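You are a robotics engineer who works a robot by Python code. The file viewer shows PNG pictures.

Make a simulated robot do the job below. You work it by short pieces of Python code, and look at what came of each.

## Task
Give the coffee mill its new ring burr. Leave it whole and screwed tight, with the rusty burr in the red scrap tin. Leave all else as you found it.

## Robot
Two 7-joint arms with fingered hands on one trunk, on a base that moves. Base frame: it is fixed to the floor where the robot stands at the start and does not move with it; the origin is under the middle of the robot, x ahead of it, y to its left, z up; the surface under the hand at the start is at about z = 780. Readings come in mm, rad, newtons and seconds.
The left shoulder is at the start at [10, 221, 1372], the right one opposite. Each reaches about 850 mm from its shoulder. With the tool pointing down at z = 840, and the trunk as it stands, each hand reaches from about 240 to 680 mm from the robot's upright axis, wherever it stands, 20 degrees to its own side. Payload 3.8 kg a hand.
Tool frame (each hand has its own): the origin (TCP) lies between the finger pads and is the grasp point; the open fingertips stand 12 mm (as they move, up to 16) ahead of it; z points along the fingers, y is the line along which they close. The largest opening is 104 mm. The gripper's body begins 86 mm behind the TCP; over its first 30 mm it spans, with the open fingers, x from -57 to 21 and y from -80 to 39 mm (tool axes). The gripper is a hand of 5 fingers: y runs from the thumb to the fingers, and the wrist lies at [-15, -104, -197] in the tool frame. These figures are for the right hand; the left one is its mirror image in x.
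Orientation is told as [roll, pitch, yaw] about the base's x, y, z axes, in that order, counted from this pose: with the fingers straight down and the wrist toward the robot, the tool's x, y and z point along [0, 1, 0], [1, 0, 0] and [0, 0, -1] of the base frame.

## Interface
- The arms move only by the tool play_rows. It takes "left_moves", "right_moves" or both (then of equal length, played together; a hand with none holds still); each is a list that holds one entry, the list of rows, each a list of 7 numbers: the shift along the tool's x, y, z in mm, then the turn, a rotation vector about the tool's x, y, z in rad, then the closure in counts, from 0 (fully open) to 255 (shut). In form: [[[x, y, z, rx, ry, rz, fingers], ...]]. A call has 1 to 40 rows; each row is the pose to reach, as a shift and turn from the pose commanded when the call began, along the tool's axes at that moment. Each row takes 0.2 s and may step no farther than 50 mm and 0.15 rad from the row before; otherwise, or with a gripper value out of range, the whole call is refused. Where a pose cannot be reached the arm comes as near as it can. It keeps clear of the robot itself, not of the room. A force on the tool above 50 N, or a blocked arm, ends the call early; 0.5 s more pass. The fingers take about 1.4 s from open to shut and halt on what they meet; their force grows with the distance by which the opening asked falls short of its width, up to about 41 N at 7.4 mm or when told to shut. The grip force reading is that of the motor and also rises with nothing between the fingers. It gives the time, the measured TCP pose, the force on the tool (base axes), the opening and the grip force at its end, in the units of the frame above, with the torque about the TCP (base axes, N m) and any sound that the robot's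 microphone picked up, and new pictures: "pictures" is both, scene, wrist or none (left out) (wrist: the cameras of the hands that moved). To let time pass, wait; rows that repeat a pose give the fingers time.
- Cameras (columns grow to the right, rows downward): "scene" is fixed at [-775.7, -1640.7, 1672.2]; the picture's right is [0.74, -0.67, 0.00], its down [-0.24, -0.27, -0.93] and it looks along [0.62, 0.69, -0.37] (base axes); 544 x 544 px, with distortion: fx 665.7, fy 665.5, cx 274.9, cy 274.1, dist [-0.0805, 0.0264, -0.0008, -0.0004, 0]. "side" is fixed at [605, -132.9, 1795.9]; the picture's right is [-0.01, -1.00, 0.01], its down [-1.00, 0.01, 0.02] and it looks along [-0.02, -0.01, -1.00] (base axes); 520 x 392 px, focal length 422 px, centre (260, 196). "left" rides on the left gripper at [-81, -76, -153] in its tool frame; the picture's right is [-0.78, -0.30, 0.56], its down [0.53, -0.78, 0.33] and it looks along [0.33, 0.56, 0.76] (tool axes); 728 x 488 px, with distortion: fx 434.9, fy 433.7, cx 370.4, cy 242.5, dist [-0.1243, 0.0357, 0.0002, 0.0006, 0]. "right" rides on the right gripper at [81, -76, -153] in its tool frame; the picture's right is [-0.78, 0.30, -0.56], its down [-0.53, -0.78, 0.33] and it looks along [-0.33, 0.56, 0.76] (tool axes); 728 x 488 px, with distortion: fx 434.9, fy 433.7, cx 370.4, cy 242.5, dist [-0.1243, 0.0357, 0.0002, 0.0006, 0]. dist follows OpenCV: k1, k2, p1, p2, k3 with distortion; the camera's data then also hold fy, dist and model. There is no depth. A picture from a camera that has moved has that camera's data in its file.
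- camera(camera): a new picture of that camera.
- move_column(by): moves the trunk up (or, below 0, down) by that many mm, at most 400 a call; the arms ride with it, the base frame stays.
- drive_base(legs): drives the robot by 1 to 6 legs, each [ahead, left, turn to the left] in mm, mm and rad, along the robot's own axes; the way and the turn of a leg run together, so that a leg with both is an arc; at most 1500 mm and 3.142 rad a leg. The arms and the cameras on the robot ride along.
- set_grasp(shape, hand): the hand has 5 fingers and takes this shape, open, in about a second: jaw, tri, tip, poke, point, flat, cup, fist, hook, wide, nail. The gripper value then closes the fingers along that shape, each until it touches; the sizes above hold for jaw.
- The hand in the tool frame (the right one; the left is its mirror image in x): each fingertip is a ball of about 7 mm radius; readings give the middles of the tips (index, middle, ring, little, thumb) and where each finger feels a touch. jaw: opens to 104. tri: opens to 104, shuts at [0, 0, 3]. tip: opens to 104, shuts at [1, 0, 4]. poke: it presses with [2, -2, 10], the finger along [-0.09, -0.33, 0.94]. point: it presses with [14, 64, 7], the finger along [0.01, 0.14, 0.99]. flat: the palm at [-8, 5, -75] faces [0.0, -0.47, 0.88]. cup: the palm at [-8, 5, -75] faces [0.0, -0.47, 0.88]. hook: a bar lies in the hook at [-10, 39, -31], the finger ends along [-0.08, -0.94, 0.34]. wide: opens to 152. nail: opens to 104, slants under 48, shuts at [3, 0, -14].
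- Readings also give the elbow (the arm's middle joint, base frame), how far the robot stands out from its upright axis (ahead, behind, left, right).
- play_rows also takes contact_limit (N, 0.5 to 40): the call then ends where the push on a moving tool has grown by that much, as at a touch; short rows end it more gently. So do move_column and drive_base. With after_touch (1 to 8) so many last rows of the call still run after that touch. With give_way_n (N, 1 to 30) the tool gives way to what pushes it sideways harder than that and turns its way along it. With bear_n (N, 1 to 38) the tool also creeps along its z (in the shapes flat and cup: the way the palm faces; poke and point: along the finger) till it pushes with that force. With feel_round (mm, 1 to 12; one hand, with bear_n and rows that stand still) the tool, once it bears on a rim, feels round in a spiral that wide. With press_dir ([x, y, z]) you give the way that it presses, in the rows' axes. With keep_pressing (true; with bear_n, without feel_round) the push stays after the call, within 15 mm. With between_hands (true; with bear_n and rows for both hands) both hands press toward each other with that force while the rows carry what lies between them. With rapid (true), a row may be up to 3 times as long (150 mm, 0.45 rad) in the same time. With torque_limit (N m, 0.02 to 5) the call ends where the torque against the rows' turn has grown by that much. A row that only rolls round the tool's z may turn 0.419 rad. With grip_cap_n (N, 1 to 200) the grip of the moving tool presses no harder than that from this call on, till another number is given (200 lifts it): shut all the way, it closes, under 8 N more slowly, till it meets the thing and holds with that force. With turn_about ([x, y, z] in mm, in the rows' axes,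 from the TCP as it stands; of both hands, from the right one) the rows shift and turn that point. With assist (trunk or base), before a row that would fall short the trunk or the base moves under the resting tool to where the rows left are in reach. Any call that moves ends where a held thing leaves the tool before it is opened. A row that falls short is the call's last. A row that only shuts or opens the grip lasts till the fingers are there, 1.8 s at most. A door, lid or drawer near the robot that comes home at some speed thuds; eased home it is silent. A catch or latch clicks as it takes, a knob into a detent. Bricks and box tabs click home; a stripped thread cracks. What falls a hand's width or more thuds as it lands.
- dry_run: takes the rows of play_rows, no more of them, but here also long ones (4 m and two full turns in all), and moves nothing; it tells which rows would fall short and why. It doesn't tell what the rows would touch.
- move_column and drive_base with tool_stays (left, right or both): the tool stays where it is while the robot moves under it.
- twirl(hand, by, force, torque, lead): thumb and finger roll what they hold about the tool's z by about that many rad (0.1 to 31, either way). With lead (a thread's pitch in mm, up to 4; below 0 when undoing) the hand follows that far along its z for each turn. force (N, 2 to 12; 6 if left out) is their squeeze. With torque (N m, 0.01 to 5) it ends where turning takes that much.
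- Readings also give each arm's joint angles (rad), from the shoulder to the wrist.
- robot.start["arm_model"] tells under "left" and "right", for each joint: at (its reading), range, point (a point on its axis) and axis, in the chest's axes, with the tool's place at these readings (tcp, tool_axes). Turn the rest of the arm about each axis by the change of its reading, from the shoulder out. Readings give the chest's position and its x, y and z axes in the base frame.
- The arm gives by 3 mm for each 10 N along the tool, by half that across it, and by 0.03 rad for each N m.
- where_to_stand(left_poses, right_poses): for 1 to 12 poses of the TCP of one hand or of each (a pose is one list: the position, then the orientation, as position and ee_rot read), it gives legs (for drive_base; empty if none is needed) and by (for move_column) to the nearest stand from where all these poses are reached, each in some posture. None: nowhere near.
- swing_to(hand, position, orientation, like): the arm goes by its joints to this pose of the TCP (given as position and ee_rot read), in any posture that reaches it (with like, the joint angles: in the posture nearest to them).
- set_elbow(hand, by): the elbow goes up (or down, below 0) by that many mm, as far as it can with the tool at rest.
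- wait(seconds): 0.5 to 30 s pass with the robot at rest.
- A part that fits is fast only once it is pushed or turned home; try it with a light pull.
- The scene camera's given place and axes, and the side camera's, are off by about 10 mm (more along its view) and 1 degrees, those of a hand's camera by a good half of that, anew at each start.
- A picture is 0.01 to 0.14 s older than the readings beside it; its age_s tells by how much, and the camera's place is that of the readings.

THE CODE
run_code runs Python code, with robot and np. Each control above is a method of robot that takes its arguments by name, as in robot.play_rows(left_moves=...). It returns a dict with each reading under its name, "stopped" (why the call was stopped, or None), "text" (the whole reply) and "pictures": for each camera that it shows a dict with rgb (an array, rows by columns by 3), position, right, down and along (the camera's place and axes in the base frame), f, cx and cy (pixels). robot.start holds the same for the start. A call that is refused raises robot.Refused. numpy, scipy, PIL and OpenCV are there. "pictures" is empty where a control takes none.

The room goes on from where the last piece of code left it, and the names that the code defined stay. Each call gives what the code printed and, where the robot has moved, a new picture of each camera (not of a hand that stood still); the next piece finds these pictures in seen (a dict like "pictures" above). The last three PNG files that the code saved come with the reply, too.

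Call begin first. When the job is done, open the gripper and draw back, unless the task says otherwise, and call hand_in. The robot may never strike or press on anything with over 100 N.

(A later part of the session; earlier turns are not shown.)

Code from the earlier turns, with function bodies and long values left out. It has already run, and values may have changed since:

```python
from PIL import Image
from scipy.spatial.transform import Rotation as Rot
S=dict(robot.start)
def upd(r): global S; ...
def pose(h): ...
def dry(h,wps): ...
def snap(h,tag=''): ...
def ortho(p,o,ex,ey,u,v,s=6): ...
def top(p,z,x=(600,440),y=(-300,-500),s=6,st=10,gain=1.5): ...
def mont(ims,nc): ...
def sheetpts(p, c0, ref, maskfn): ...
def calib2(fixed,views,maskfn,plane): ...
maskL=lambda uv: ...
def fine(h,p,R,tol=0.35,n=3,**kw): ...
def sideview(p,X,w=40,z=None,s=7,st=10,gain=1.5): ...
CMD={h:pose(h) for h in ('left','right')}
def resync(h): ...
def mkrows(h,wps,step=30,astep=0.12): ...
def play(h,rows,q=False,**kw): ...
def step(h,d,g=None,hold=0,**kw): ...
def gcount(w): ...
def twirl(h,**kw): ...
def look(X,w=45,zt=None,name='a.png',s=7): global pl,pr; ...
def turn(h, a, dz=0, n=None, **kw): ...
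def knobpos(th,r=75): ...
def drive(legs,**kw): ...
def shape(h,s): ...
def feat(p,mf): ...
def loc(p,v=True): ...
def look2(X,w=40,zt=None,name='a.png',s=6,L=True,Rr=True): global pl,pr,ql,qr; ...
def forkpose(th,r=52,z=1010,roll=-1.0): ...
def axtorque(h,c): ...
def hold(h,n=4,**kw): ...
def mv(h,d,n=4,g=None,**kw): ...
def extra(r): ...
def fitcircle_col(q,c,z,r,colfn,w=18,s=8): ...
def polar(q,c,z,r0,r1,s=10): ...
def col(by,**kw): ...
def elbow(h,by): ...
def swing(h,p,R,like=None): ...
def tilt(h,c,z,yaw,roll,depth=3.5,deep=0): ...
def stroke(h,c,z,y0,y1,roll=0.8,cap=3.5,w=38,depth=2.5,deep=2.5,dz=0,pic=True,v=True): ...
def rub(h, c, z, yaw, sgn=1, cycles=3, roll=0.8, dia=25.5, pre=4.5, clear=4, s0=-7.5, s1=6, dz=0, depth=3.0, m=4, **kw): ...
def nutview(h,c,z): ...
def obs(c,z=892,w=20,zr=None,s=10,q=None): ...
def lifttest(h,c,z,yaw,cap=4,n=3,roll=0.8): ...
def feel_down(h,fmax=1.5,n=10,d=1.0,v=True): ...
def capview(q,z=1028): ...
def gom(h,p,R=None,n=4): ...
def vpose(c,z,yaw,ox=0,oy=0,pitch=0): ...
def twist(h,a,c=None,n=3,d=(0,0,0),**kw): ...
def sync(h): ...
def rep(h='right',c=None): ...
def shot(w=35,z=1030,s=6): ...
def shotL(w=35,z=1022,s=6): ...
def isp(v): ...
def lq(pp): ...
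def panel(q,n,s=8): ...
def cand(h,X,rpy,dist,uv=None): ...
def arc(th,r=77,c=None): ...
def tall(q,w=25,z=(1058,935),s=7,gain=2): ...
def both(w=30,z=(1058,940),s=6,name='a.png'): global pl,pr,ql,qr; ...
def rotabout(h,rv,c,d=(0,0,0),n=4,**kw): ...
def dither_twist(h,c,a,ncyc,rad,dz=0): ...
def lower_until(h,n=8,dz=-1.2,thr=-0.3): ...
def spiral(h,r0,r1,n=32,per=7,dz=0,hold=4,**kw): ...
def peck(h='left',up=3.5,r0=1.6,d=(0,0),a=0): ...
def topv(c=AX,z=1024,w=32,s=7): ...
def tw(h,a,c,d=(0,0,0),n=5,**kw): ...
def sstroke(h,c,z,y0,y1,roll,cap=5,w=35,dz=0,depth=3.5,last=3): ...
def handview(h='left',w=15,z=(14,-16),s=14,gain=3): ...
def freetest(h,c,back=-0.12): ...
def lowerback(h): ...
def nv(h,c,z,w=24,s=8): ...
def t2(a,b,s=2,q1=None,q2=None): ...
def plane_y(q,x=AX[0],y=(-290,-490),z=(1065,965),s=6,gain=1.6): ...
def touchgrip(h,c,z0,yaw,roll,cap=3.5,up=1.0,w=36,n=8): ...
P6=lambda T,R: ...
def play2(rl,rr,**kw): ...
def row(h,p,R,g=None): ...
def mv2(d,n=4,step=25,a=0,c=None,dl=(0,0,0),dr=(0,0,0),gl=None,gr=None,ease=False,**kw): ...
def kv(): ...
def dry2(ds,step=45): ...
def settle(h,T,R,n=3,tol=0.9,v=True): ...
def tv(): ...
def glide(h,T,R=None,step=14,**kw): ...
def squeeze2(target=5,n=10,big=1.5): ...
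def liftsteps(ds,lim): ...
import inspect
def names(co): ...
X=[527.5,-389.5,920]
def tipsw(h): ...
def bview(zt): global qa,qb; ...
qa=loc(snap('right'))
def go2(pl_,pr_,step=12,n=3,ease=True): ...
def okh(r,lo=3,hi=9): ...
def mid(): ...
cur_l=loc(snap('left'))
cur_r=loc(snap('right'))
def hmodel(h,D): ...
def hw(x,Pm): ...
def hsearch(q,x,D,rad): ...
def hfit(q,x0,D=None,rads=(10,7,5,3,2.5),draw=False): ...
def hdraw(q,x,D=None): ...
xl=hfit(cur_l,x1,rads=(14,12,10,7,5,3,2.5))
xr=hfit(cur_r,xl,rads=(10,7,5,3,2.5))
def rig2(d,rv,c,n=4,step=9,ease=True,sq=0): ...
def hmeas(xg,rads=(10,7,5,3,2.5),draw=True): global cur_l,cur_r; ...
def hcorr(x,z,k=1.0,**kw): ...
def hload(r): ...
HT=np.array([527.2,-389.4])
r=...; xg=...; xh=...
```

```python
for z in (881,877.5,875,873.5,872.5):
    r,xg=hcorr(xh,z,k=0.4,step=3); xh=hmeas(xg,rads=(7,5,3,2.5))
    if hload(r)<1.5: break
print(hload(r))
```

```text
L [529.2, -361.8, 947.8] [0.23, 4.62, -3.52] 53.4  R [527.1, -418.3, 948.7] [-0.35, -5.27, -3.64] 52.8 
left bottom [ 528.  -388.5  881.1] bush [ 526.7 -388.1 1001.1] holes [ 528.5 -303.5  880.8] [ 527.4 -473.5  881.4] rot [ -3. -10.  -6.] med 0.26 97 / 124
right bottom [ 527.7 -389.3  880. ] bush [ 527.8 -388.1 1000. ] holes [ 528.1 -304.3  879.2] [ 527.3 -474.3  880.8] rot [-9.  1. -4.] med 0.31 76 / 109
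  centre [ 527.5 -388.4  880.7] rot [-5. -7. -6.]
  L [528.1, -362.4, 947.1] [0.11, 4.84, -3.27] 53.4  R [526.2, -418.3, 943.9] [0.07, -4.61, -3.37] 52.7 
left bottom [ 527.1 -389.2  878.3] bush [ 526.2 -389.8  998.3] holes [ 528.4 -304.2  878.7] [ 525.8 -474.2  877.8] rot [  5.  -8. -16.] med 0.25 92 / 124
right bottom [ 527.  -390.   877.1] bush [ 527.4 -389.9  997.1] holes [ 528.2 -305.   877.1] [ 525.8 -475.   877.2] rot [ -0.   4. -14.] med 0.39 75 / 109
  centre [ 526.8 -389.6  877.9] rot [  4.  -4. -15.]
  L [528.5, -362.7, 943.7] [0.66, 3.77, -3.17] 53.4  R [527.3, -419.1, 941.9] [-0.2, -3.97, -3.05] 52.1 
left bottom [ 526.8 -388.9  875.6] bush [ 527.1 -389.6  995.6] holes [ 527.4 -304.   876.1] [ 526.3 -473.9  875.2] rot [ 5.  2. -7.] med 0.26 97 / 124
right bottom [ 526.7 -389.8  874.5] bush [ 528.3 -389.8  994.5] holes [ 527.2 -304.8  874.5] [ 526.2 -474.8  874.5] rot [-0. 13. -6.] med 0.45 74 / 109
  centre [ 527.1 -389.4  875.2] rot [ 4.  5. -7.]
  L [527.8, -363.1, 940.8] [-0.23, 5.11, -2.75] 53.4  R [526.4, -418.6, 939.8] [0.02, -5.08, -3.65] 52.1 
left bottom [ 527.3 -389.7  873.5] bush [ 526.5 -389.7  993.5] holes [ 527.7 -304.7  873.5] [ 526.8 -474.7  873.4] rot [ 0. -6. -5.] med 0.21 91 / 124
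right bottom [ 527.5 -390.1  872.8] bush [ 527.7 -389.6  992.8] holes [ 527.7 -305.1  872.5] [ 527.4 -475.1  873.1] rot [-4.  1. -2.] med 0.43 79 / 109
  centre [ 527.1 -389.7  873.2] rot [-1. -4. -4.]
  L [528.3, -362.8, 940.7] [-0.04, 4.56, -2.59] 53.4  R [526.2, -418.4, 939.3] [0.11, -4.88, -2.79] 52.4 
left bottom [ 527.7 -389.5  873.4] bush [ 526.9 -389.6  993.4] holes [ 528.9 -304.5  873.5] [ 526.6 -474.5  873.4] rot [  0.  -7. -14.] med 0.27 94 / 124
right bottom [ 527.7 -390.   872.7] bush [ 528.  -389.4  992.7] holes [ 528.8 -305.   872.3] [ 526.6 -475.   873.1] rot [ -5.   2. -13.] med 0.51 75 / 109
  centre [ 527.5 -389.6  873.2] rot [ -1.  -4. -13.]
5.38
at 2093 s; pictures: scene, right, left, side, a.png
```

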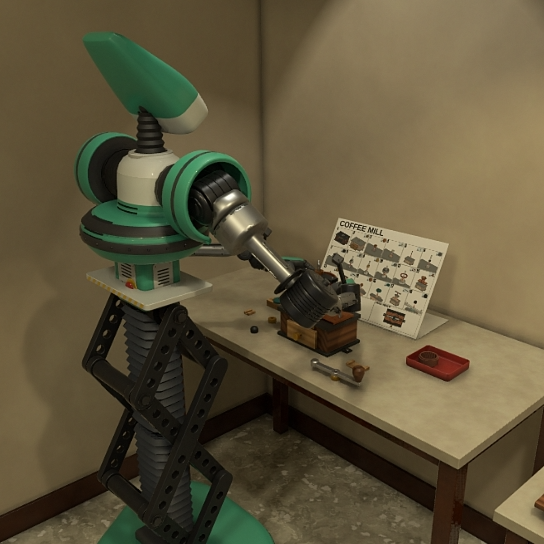

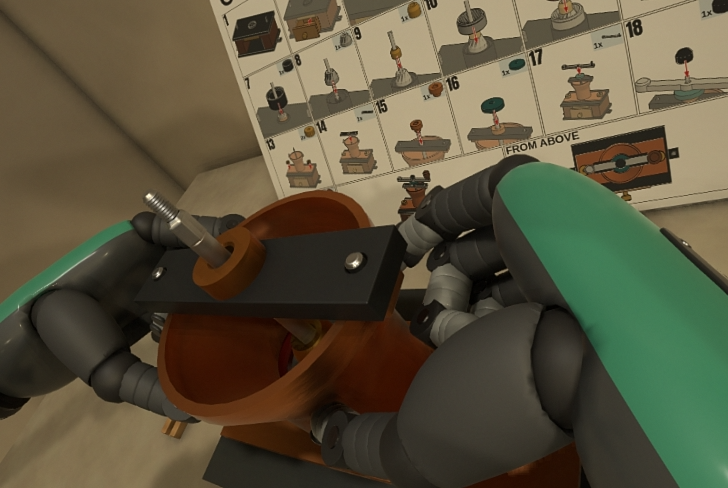

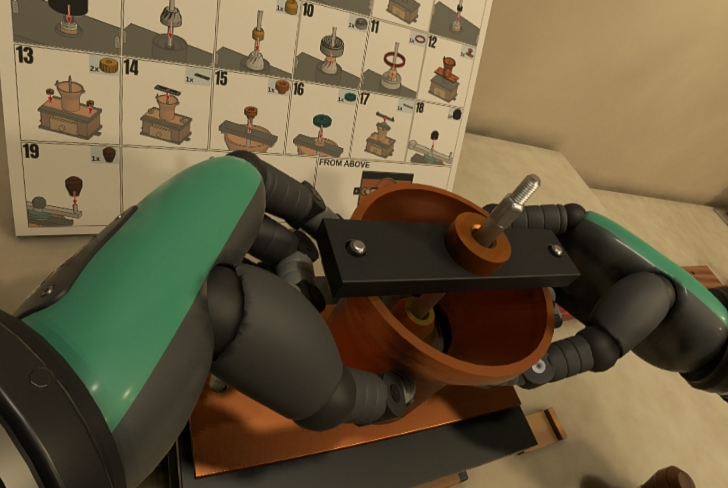

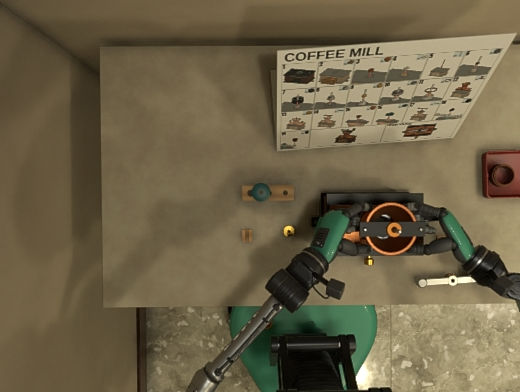

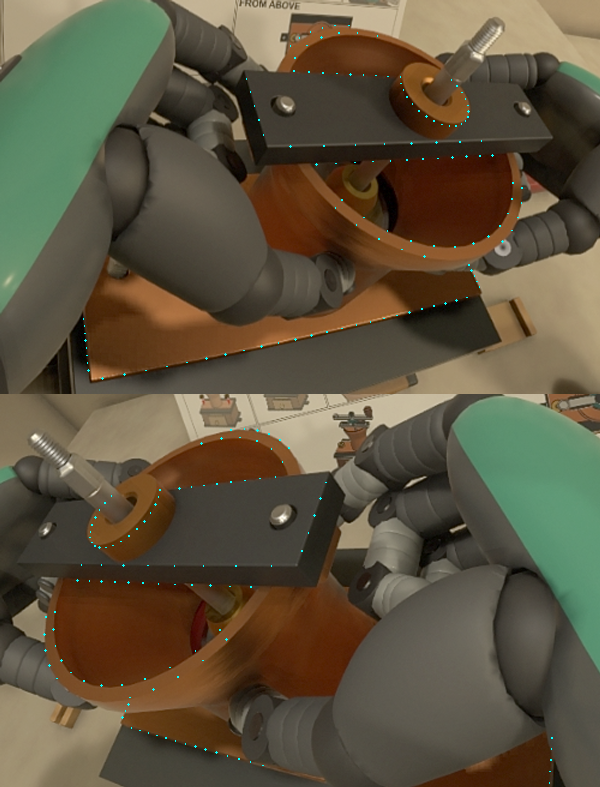

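```python
for i in range(6):
    r=mv2([0,0,-1.2],n=3)
    if hload(r)<0.8: break
xh=hmeas(xh,rads=(7,5,3,2.5))
r=mv2([0,0,0],dl=(0,3,0),dr=(0,-3,0),n=3)
r=mv2([0,0,0],dl=(0,4,0),dr=(0,-4,0),n=3)
r=mv2([0,0,0],dl=(0,8,0),dr=(0,-8,0),n=3)
r=mv2([0,0,0.01],dl=(0,15,0),dr=(0,-15,0),n=3)
xh=hmeas(xh,rads=(7,5,3,2.5))
```

```text
L [529.7, -363.3, 940.9] [0.11, 3.8, -1.13] 53.4  R [526.6, -419.5, 939.2] [0.5, -3.78, -2.45] 52.4 
  L [528.6, -362.4, 939.9] [0.19, 5.12, -0.17] 53.4  R [526.7, -418.5, 939.0] [-0.27, -4.73, -0.88] 51.2 
  L [529.4, -363.3, 939.1] [0.02, 4.73, -0.11] 52.6  R [526.7, -418.2, 937.3] [0.32, -4.25, -0.05] 51.6 
left bottom [ 527.7 -389.4  873.4] bush [ 527.  -389.5  993.4] holes [ 528.8 -304.4  873.5] [ 526.7 -474.3  873.3] rot [  1.  -6. -12.] med 0.23 93 / 124
right bottom [ 527.5 -390.2  872.7] bush [ 528.1 -389.5  992.7] holes [ 528.7 -305.2  872.2] [ 526.3 -475.2  873.2] rot [ -6.   5. -14.] med 0.43 76 / 109
  centre [ 527.5 -389.6  873.2] rot [ -1.  -3. -13.]
  L [528.0, -360.9, 937.3] [-0.07, 0.55, -0.94] 52.8  R [527.5, -420.0, 938.0] [0.34, -0.89, -1.17] 50.3 
  L [528.0, -358.4, 939.4] [0.04, 0.4, -0.21] 49.9  R [527.9, -424.4, 937.7] [0.04, -0.31, 0.21] 51.5 
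  >> stopped in row 3 (left hand): the held thing left the tool; the commanded pose is now the measured one
  L [528.2, -349.9, 938.5] [-0.42, 0.12, -0.59] 51.5  R [527.3, -431.0, 937.5] [-0.03, -0.24, 0.15] 51.5 stopped in row 3 (left hand): the held thing left the tool; the commanded pose is now the measured one
  L [526.9, -334.5, 938.9] [-0.24, 0.15, 0.36] 52.0  R [526.7, -447.1, 938.3] [0.22, -0.04, 0.32] 51.5 
left bottom [ 527.7 -389.9  873.1] bush [ 527.3 -389.7  993.1] holes [ 528.9 -304.9  873. ] [ 526.5 -474.9  873.3] rot [ -2.  -3. -14.] med 0.22 97 / 124
right bottom [ 528.3 -389.8  872.7] bush [ 527.7 -389.5  992.7] holes [ 528.8 -304.8  872.5] [ 527.9 -474.8  872.9] rot [-3. -5. -5.] med 0.32 82 / 109
  centre [ 527.7 -389.8  873. ] rot [ -2.  -5. -11.]
at 2099 s; pictures: scene, right, left, side, a.png
```

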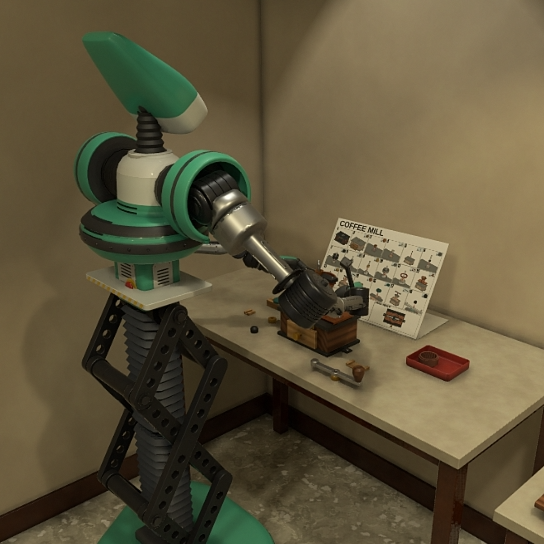

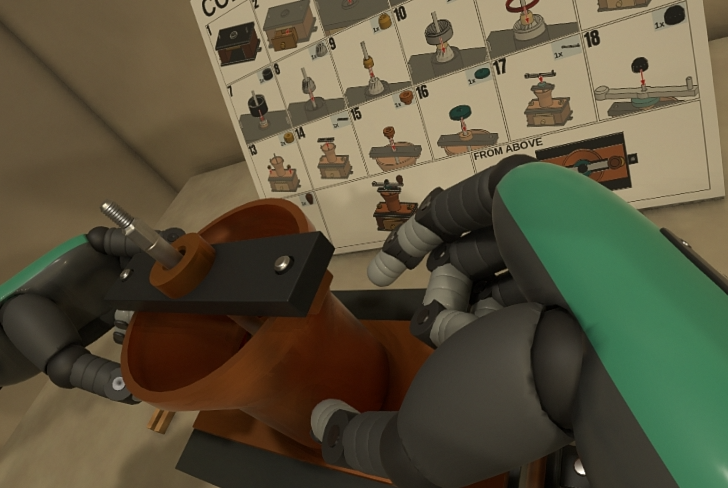

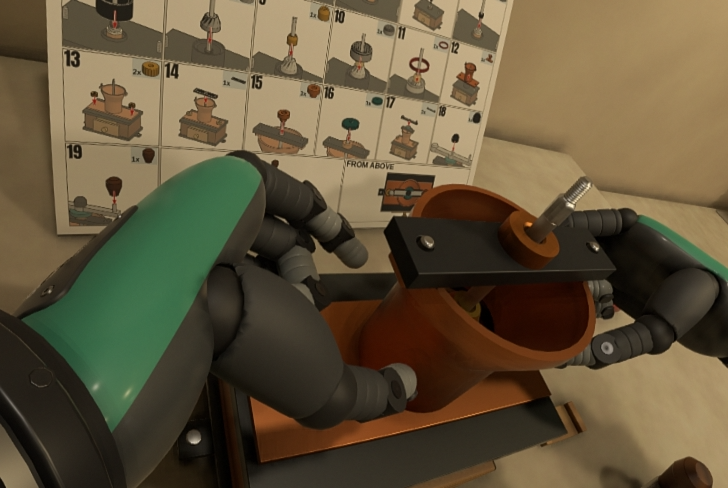

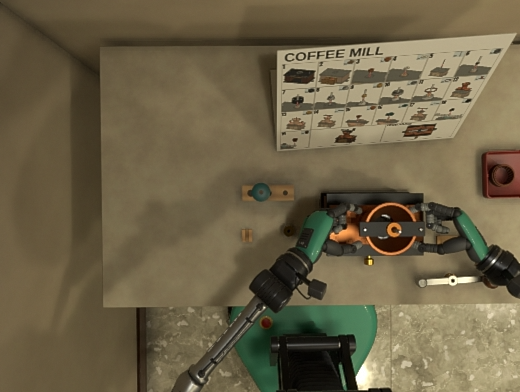

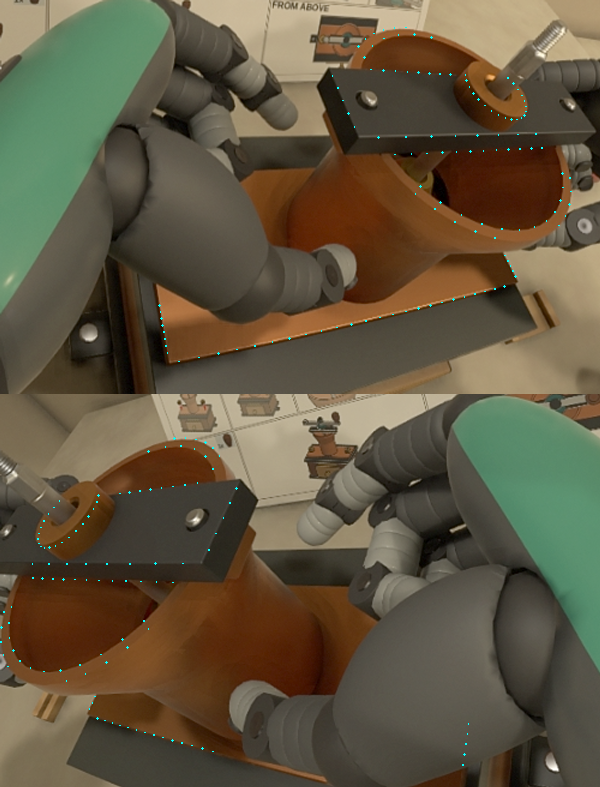

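```python
r=mv2([0,0,10],dl=(0,35,0),dr=(0,-35,0),n=2,step=4)
r=mv2([0,0,30],dl=(0,40,0),dr=(0,-40,0),n=2,step=8)
print(S['right_elbow'],S['right_joint angles'],S['left_elbow'],S['left_joint angles'])
dz=1060-S['right_elbow'][2]
if dz<-30:
    r=upd(robot.set_elbow(hand='right',by=float(dz))); extra(r); resync('right'); print(S['right_elbow'])
col(-45,tool_stays='both')
PN_L=np.array([508.,-208.])
Tl,Rl=tilt('left',PN_L,789,0,0.5)
dry('left',[(Tl+[0,15,150],Rl),(Tl,Rl)])
glide('left',Tl+[0,15,150],Rl,step=14); play('left',[[0,0,0,0,0,0,gcount(40)]],q=True); glide('left',Tl+[0,5,35],Rl,step=14)
qb=loc(snap('left'))
Image.fromarray(top(qb,792,(538,478),(-178,-238),12)).save('/tmp/a.png')
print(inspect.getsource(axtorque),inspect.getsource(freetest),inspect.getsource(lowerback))
```

```text
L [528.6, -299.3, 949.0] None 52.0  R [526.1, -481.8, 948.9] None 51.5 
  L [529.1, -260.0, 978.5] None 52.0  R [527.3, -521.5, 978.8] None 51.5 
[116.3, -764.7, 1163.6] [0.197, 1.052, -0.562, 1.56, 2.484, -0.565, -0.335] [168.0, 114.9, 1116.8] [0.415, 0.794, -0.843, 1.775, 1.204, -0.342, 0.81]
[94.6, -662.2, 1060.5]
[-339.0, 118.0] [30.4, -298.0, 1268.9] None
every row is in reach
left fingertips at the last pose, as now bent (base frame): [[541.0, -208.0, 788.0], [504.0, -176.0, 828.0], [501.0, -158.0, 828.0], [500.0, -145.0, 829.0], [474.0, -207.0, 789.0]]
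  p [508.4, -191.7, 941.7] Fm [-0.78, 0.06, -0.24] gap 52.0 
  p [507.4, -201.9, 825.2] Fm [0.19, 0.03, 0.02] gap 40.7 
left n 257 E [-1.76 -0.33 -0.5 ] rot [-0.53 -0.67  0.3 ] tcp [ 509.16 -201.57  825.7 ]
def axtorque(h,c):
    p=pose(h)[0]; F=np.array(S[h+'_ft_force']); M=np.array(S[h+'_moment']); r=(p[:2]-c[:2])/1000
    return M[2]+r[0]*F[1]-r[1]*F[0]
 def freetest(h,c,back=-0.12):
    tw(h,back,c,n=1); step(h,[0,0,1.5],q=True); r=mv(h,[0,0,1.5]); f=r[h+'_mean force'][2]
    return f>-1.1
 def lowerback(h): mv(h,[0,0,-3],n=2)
at 2110 s; pictures: scene, right, left, side, a.png
```

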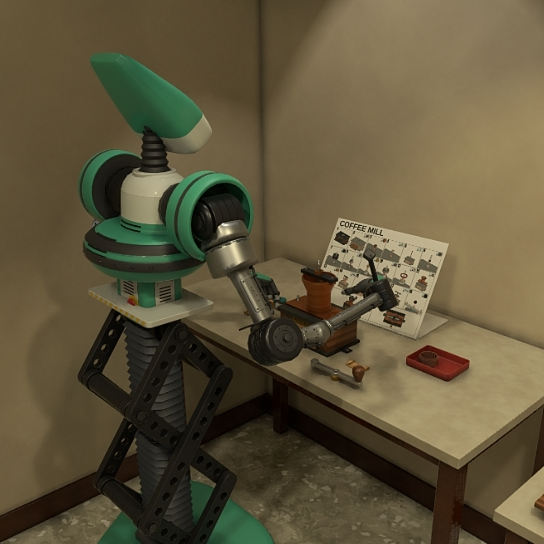

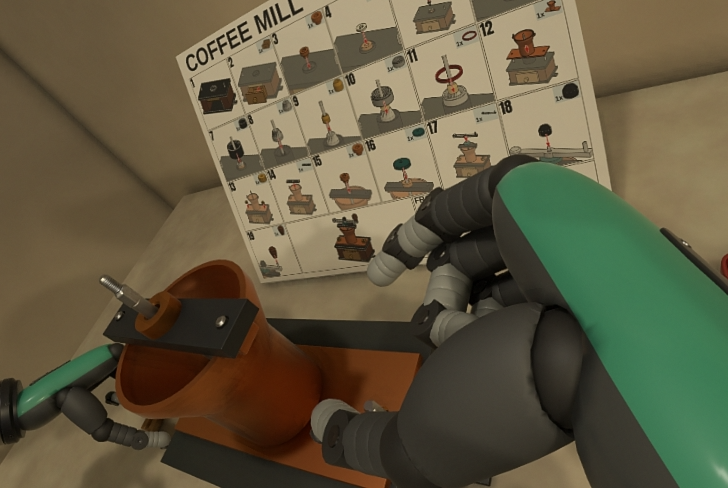

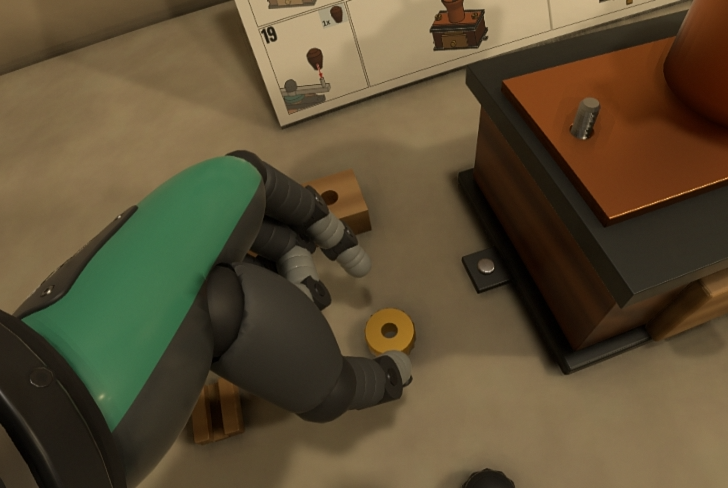

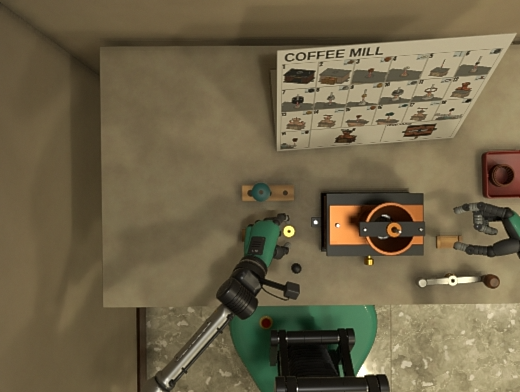

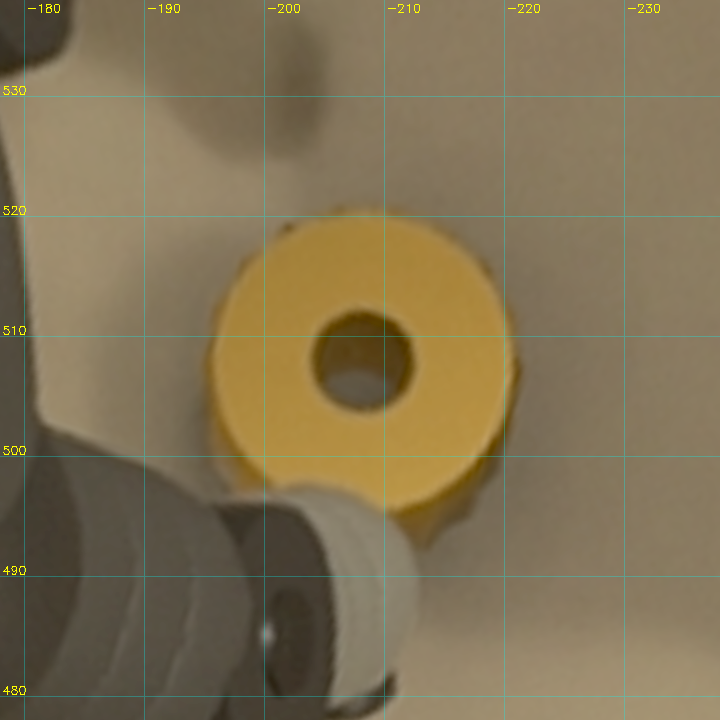

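```python
r=touchgrip('left',np.array([507.3,-208.7]),789,0,0.5,up=1.5)
print(tipsw('left')[[0,4]].round(1)); NUT_UP=pose('left')[0].copy()
if S['left_finger_gap']>17:
    r=mv('left',[0,0,3]); r=mv('left',[0,0,8]); print(r.get('left_touch'))
qb=loc(snap('left'))
zt=792+S['left_position'][2]-NUT_UP[2]
Image.fromarray(top(qb,zt,(538,478),(-178,-238),12)).save('/tmp/a.png')
```

```text
z [506.8, -206.9, 792.9] [-0.27, 0.08, -0.09] 37.9 
  z [507.9, -207.1, 791.9] [-0.32, 0.28, 0.44] 38.2 
  z [508.1, -206.8, 792.2] [0.12, 0.93, 2.74] 35.8 
  d [0 0 0] p [508.1, -206.8, 791.8] Fm [-0.28, -0.06, 0.9] M [-0.02, 0.07, -0.01] gap 23.1 2.3 
   touch [[0.3, 13.9, 4.1], None, None, None, [0.9, -14.7, 5.1]]
[[ 526.6 -208.7  788.8]
 [ 489.3 -208.9  789.2]]
  d [0 0 3] p [506.5, -207.1, 794.5] Fm [0.09, 0.29, -0.06] M [-0.01, 0.0, -0.01] gap 23.0 3.5 
  d [0 0 8] p [508.5, -207.1, 804.1] Fm [-0.05, 0.14, -0.31] M [0.03, -0.03, 0.0] gap 23.1 3.3 
[[0.0, 13.6, 3.3], None, None, None, [-0.3, -11.6, 3.1]]
left n 163 E [-0.48  0.66 -0.74] rot [ 0.84 -0.55 -1.08] tcp [ 508.98 -207.76  804.84]
at 2119 s; pictures: scene, left, side, a.png
```

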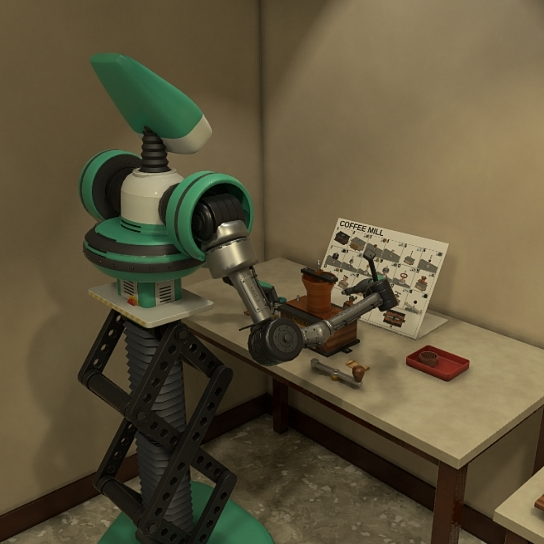

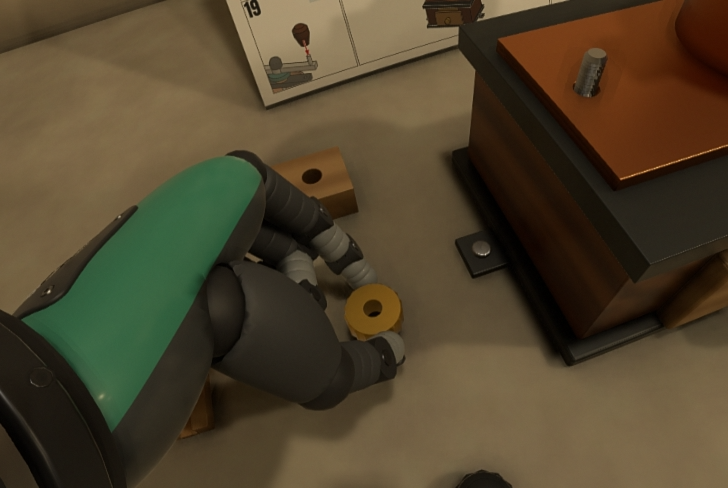

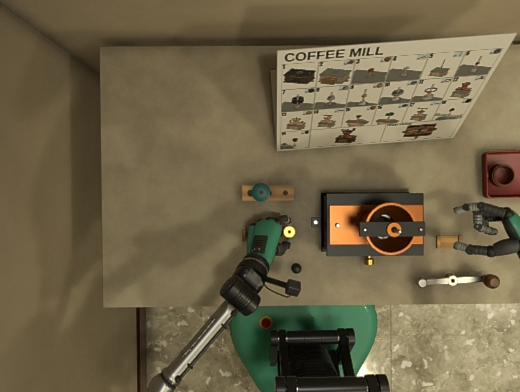

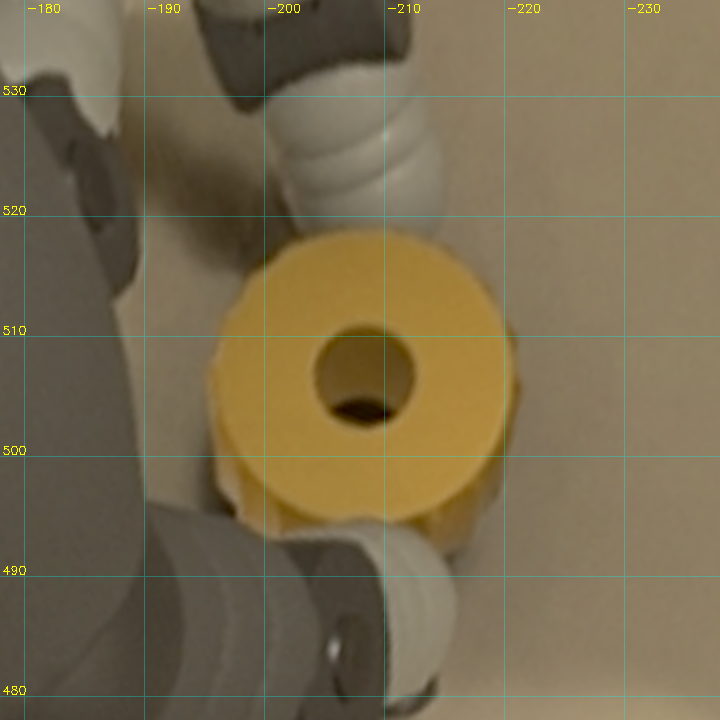

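```python
Rl=CMD['left'][1]
glide('left',[510,-215,925],step=12)
Tr,Rr=cand('right',X,[0,-0.95,0.85],270)
glide('right',Tr+[-10,-30,45],Rr,step=12); glide('right',Tr+[-25,-15,0],Rr,step=12)
glide('left',[529.3,-304.5,922],Rl,step=10)
settle('left',np.array([529.3,-304.5,909]),Rl)
def nview(h,c,zt,o=None):
    global qa,qb
    qa=loc(snap('right')); qb=loc(snap('left')); q1_,q2_=(qb,qa) if h=='left' else (qa,qb)
    Image.fromarray(np.hstack([top(q1_,zt,(c[0]+25,c[0]-25),(c[1]+25,c[1]-25),14,st=5),sideview(q2_,[c[0],c[1],895],25,z=(920,870),s=14,st=5)])).save('/tmp/a.png')
NL=np.array([528.2,-304.6]); NR=np.array([526.8,-474.9])
nview('left',NL,S['left_position'][2]-0.5)
```

```text
p [510.3, -213.6, 924.9] Fm [0.04, -0.07, -0.04] gap 23.3 
right [0, -0.95, 0.85] TCP [ 520. -511.  945.] cam [ 348. -584.  972.] az -47 el 11
  p [508.9, -540.2, 989.3] Fm [0.05, -0.08, 0.56] gap 51.3 
  p [495.0, -525.9, 943.5] Fm [0.17, -0.02, -0.11] gap 51.3 
  p [528.8, -305.7, 923.1] Fm [0.29, 0.02, -0.31] gap 23.3 
t=2132.2 left p=[529.9, -304.9, 909.2] rot=[-0.502, -0.001, -0.001] F=[0.3, -0.6, -0.3] M=[0.04, 0.02, -0.02] gap=23.3 gf=2.7 stop=None
right n 2082 E [ 1.24 -1.23  0.02] rot [-0.96  1.5  -0.43] tcp [ 493.76 -524.77  943.58]
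left n 1628 E [ 0.77 -0.92 -0.17] rot [-0.66  1.   -1.31] tcp [ 529.13 -303.98  909.37]
at 2132 s; pictures: scene, right, left, side, a.png
```

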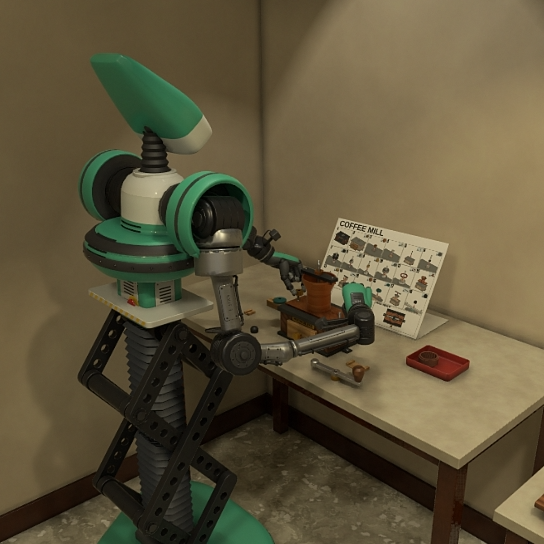

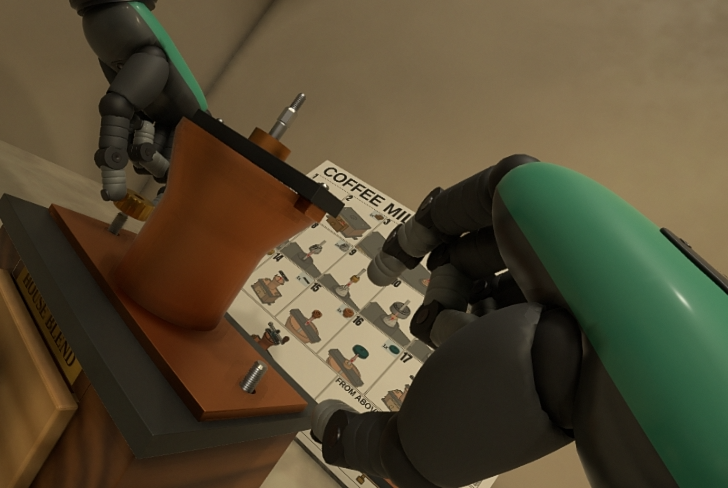

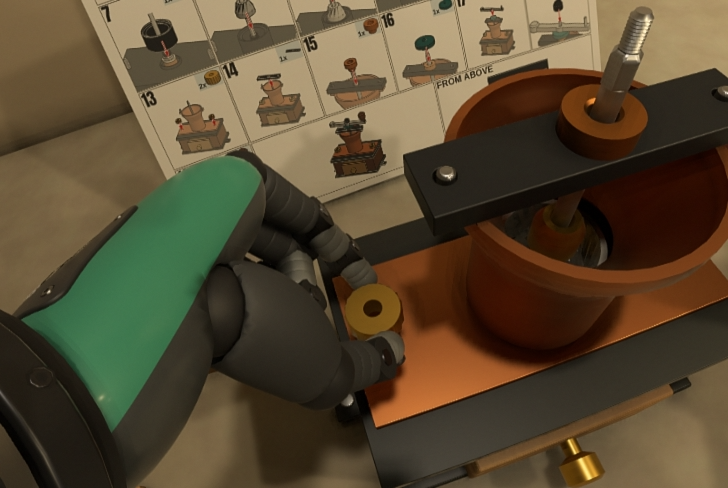

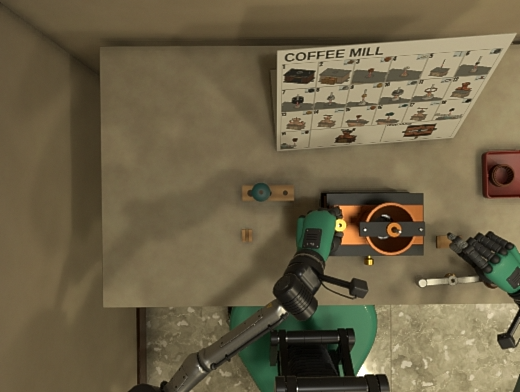

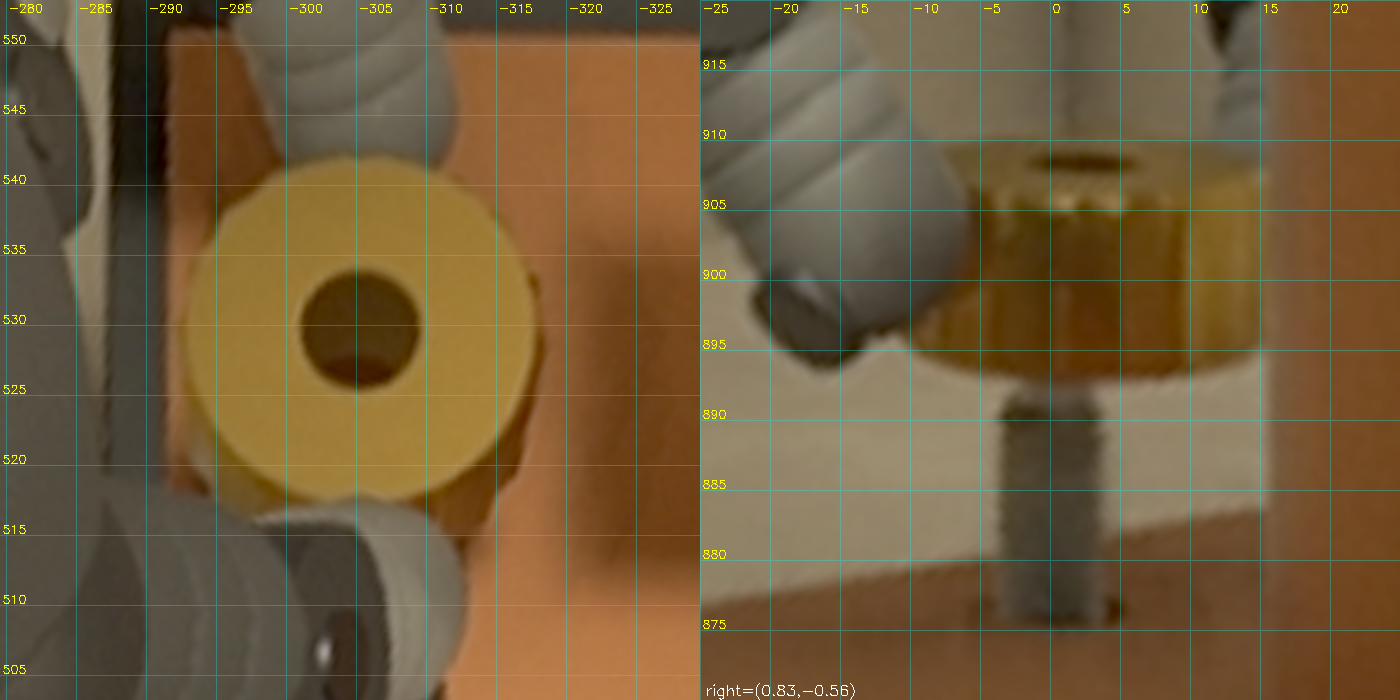

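```python
r=mv('left',[-1.9,0.9,-2])
nview('left',NL,S['left_position'][2]-0.9)
```

```text
d [-1.9  0.9 -2. ] p [528.2, -302.9, 906.8] Fm [-0.19, 0.04, -0.6] M [0.0, 0.01, 0.03] gap 23.3 3.4 
right n 2055 E [ 1.24 -1.21  0.  ] rot [-1.16  1.45 -0.52] tcp [ 493.86 -524.89  943.6 ]
left n 1565 E [-0.8  -0.4   0.45] rot [-0.51  0.19 -0.63] tcp [ 529.   -302.5   906.35]
at 2133 s; pictures: scene, side, a.png
```

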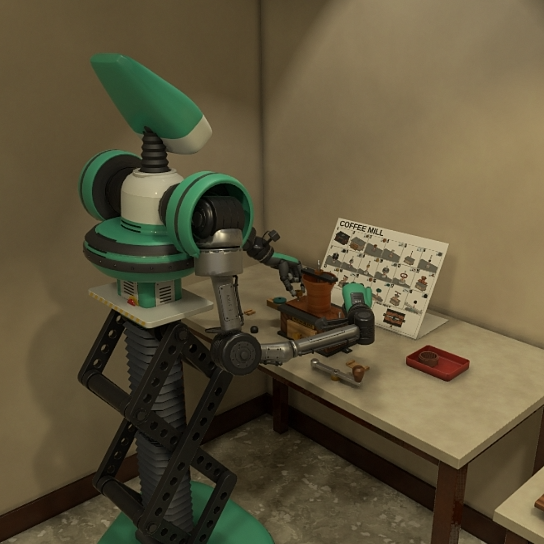

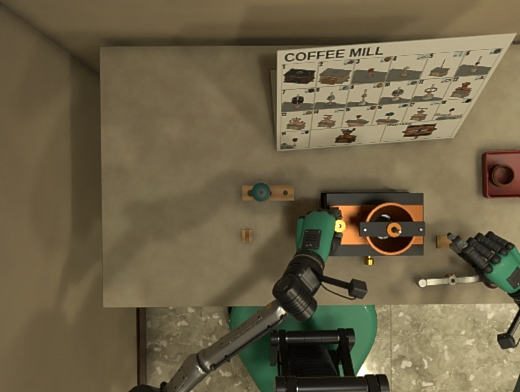

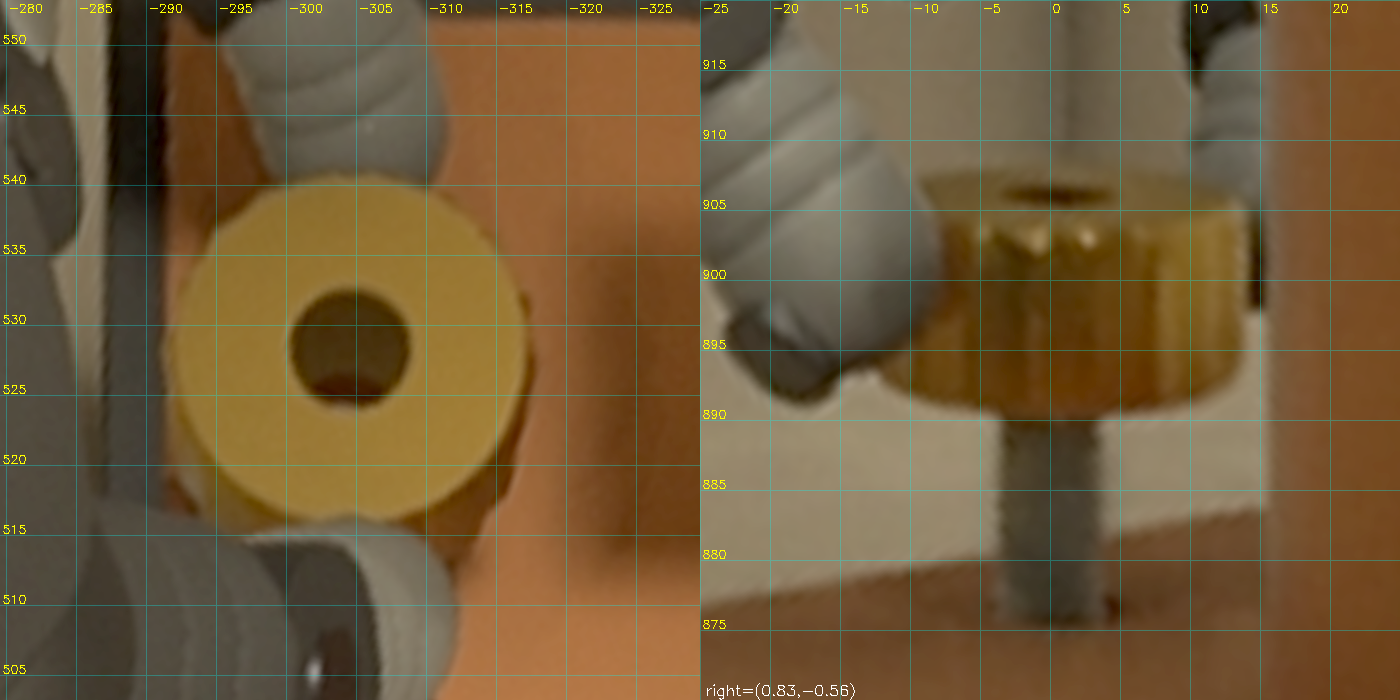

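```python
r=mv('left',[-0.3,0,-1.5])
for i in range(12):
    if r['left_mean force'][2]>0.6 or S['left_position'][2]<891: break
    r=mv('left',[0,0,-1.3],n=3)
nview('left',NL,S['left_position'][2]-0.7)
```

```text
d [-0.3  0.  -1.5] p [527.3, -303.5, 906.2] Fm [0.0, -0.08, -0.61] M [0.02, 0.01, 0.03] gap 23.3 3.2 
  d [ 0.   0.  -1.3] p [527.6, -303.9, 904.6] Fm [0.36, -0.04, -0.25] M [-0.01, 0.02, -0.01] gap 23.3 2.9 
  d [ 0.   0.  -1.3] p [527.1, -302.7, 902.8] Fm [-0.05, -0.26, -0.2] M [0.0, 0.01, -0.01] gap 23.3 3.2 
  d [ 0.   0.  -1.3] p [528.8, -303.2, 901.0] Fm [-0.11, -0.39, -0.61] M [-0.02, 0.01, 0.01] gap 23.3 2.8 
  d [ 0.   0.  -1.3] p [528.9, -303.3, 900.5] Fm [-0.25, -0.2, -0.52] M [0.02, 0.0, -0.01] gap 23.3 2.9 
  d [ 0.   0.  -1.3] p [528.2, -302.4, 899.4] Fm [0.14, -0.08, -0.38] M [0.01, -0.02, 0.04] gap 23.3 2.9 
  d [ 0.   0.  -1.3] p [527.4, -303.2, 899.0] Fm [0.31, -0.19, -0.47] M [0.0, 0.0, -0.01] gap 23.3 3.5 
  d [ 0.   0.  -1.3] p [528.3, -302.4, 897.1] Fm [-0.37, 0.2, -0.56] M [-0.04, 0.04, -0.02] gap 23.3 3.4 
  d [ 0.   0.  -1.3] p [528.4, -302.5, 895.2] Fm [-0.72, 0.23, -1.19] M [-0.01, 0.01, 0.0] gap 23.3 2.8 
  d [ 0.   0.  -1.3] p [528.4, -302.4, 894.9] Fm [-0.28, 0.29, 0.01] M [0.0, 0.0, -0.04] gap 23.3 2.7 
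  d [ 0.   0.  -1.3] p [528.5, -303.1, 893.0] Fm [-0.1, 0.36, 1.05] M [-0.04, 0.03, -0.01] gap 23.5 3.2 
right n 1961 E [ 1.32 -1.24  0.04] rot [-1.19  1.47 -0.69] tcp [ 493.48 -524.76  943.66]
left n 1257 E [-0.12 -1.23  0.65] rot [-0.38  0.69 -0.32] tcp [ 528.62 -301.87  892.35]
at 2141 s; pictures: scene, left, side, a.png
```

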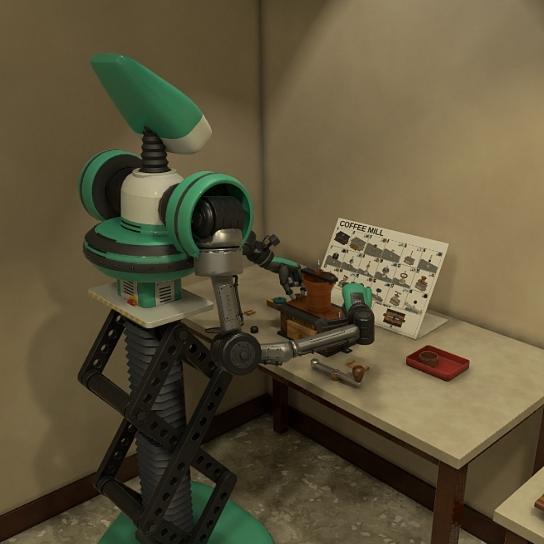

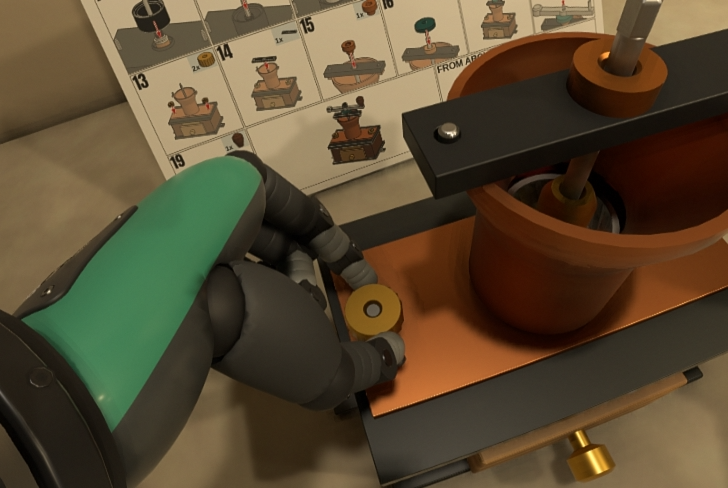

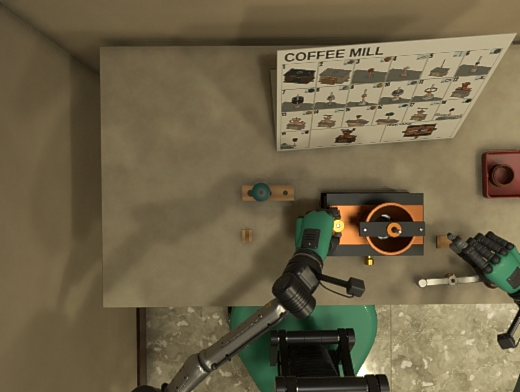

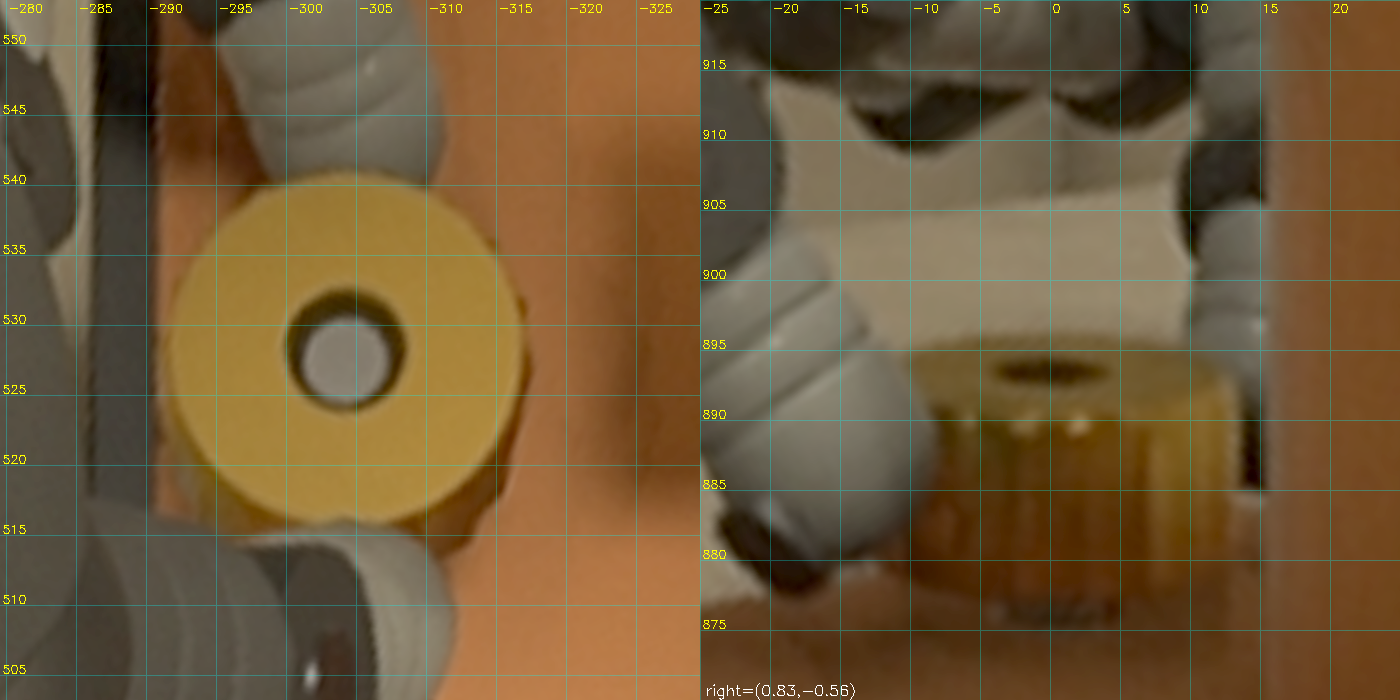

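```python
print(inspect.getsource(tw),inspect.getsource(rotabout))
r=tw('left',-0.45,NL)
play('left',[[0,0,0,0,0,0,gcount(36)]]*2,q=True)
step('left',[0,0,2],q=True)
glide('left',*tilt('left',NL,891,-0.4,0.9),step=5)
NLc=NL+[0,-0.6]
for i in range(3):
    ok=sstroke('left',NLc,889,0.62,-0.4,0.9,cap=4,dz=-0.3)
    if not ok: break
play('left',[[0,0,0,0,0,0,gcount(35)]]*2,q=True)
nview('left',NL,892.5)
```

```text
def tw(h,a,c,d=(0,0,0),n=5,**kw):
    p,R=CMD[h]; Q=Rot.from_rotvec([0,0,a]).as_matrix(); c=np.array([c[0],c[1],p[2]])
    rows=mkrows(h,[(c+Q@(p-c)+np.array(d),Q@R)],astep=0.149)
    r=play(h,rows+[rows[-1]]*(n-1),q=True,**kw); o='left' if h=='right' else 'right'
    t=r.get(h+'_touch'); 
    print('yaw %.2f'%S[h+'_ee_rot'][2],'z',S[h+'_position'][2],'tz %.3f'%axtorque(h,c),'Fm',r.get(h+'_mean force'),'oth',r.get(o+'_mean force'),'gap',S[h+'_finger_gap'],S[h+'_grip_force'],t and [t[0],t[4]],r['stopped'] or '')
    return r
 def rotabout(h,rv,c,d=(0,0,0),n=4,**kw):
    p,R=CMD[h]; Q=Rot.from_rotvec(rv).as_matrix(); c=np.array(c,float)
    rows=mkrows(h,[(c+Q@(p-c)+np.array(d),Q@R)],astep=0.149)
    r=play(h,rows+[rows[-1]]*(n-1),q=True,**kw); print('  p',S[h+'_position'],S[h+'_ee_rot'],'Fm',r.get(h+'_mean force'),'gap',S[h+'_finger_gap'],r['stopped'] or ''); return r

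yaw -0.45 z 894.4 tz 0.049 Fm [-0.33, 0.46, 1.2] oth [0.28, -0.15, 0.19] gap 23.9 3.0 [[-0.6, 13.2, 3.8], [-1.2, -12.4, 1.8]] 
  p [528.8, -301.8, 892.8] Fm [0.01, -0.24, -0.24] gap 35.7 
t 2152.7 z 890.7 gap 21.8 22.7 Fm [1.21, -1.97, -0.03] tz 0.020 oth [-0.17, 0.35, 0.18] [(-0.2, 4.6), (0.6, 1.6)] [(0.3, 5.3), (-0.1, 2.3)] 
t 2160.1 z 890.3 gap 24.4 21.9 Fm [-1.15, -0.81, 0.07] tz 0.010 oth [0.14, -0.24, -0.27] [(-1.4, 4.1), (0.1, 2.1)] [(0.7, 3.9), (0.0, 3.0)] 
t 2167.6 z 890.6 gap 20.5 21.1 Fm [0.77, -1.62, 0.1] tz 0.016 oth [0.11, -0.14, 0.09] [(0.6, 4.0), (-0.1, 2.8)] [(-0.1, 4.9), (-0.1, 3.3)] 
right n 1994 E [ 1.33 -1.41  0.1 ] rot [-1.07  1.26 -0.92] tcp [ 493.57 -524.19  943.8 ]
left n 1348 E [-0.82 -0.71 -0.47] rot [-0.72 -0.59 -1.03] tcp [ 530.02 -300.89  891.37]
at 2169 s; pictures: scene, left, side, a.png
```

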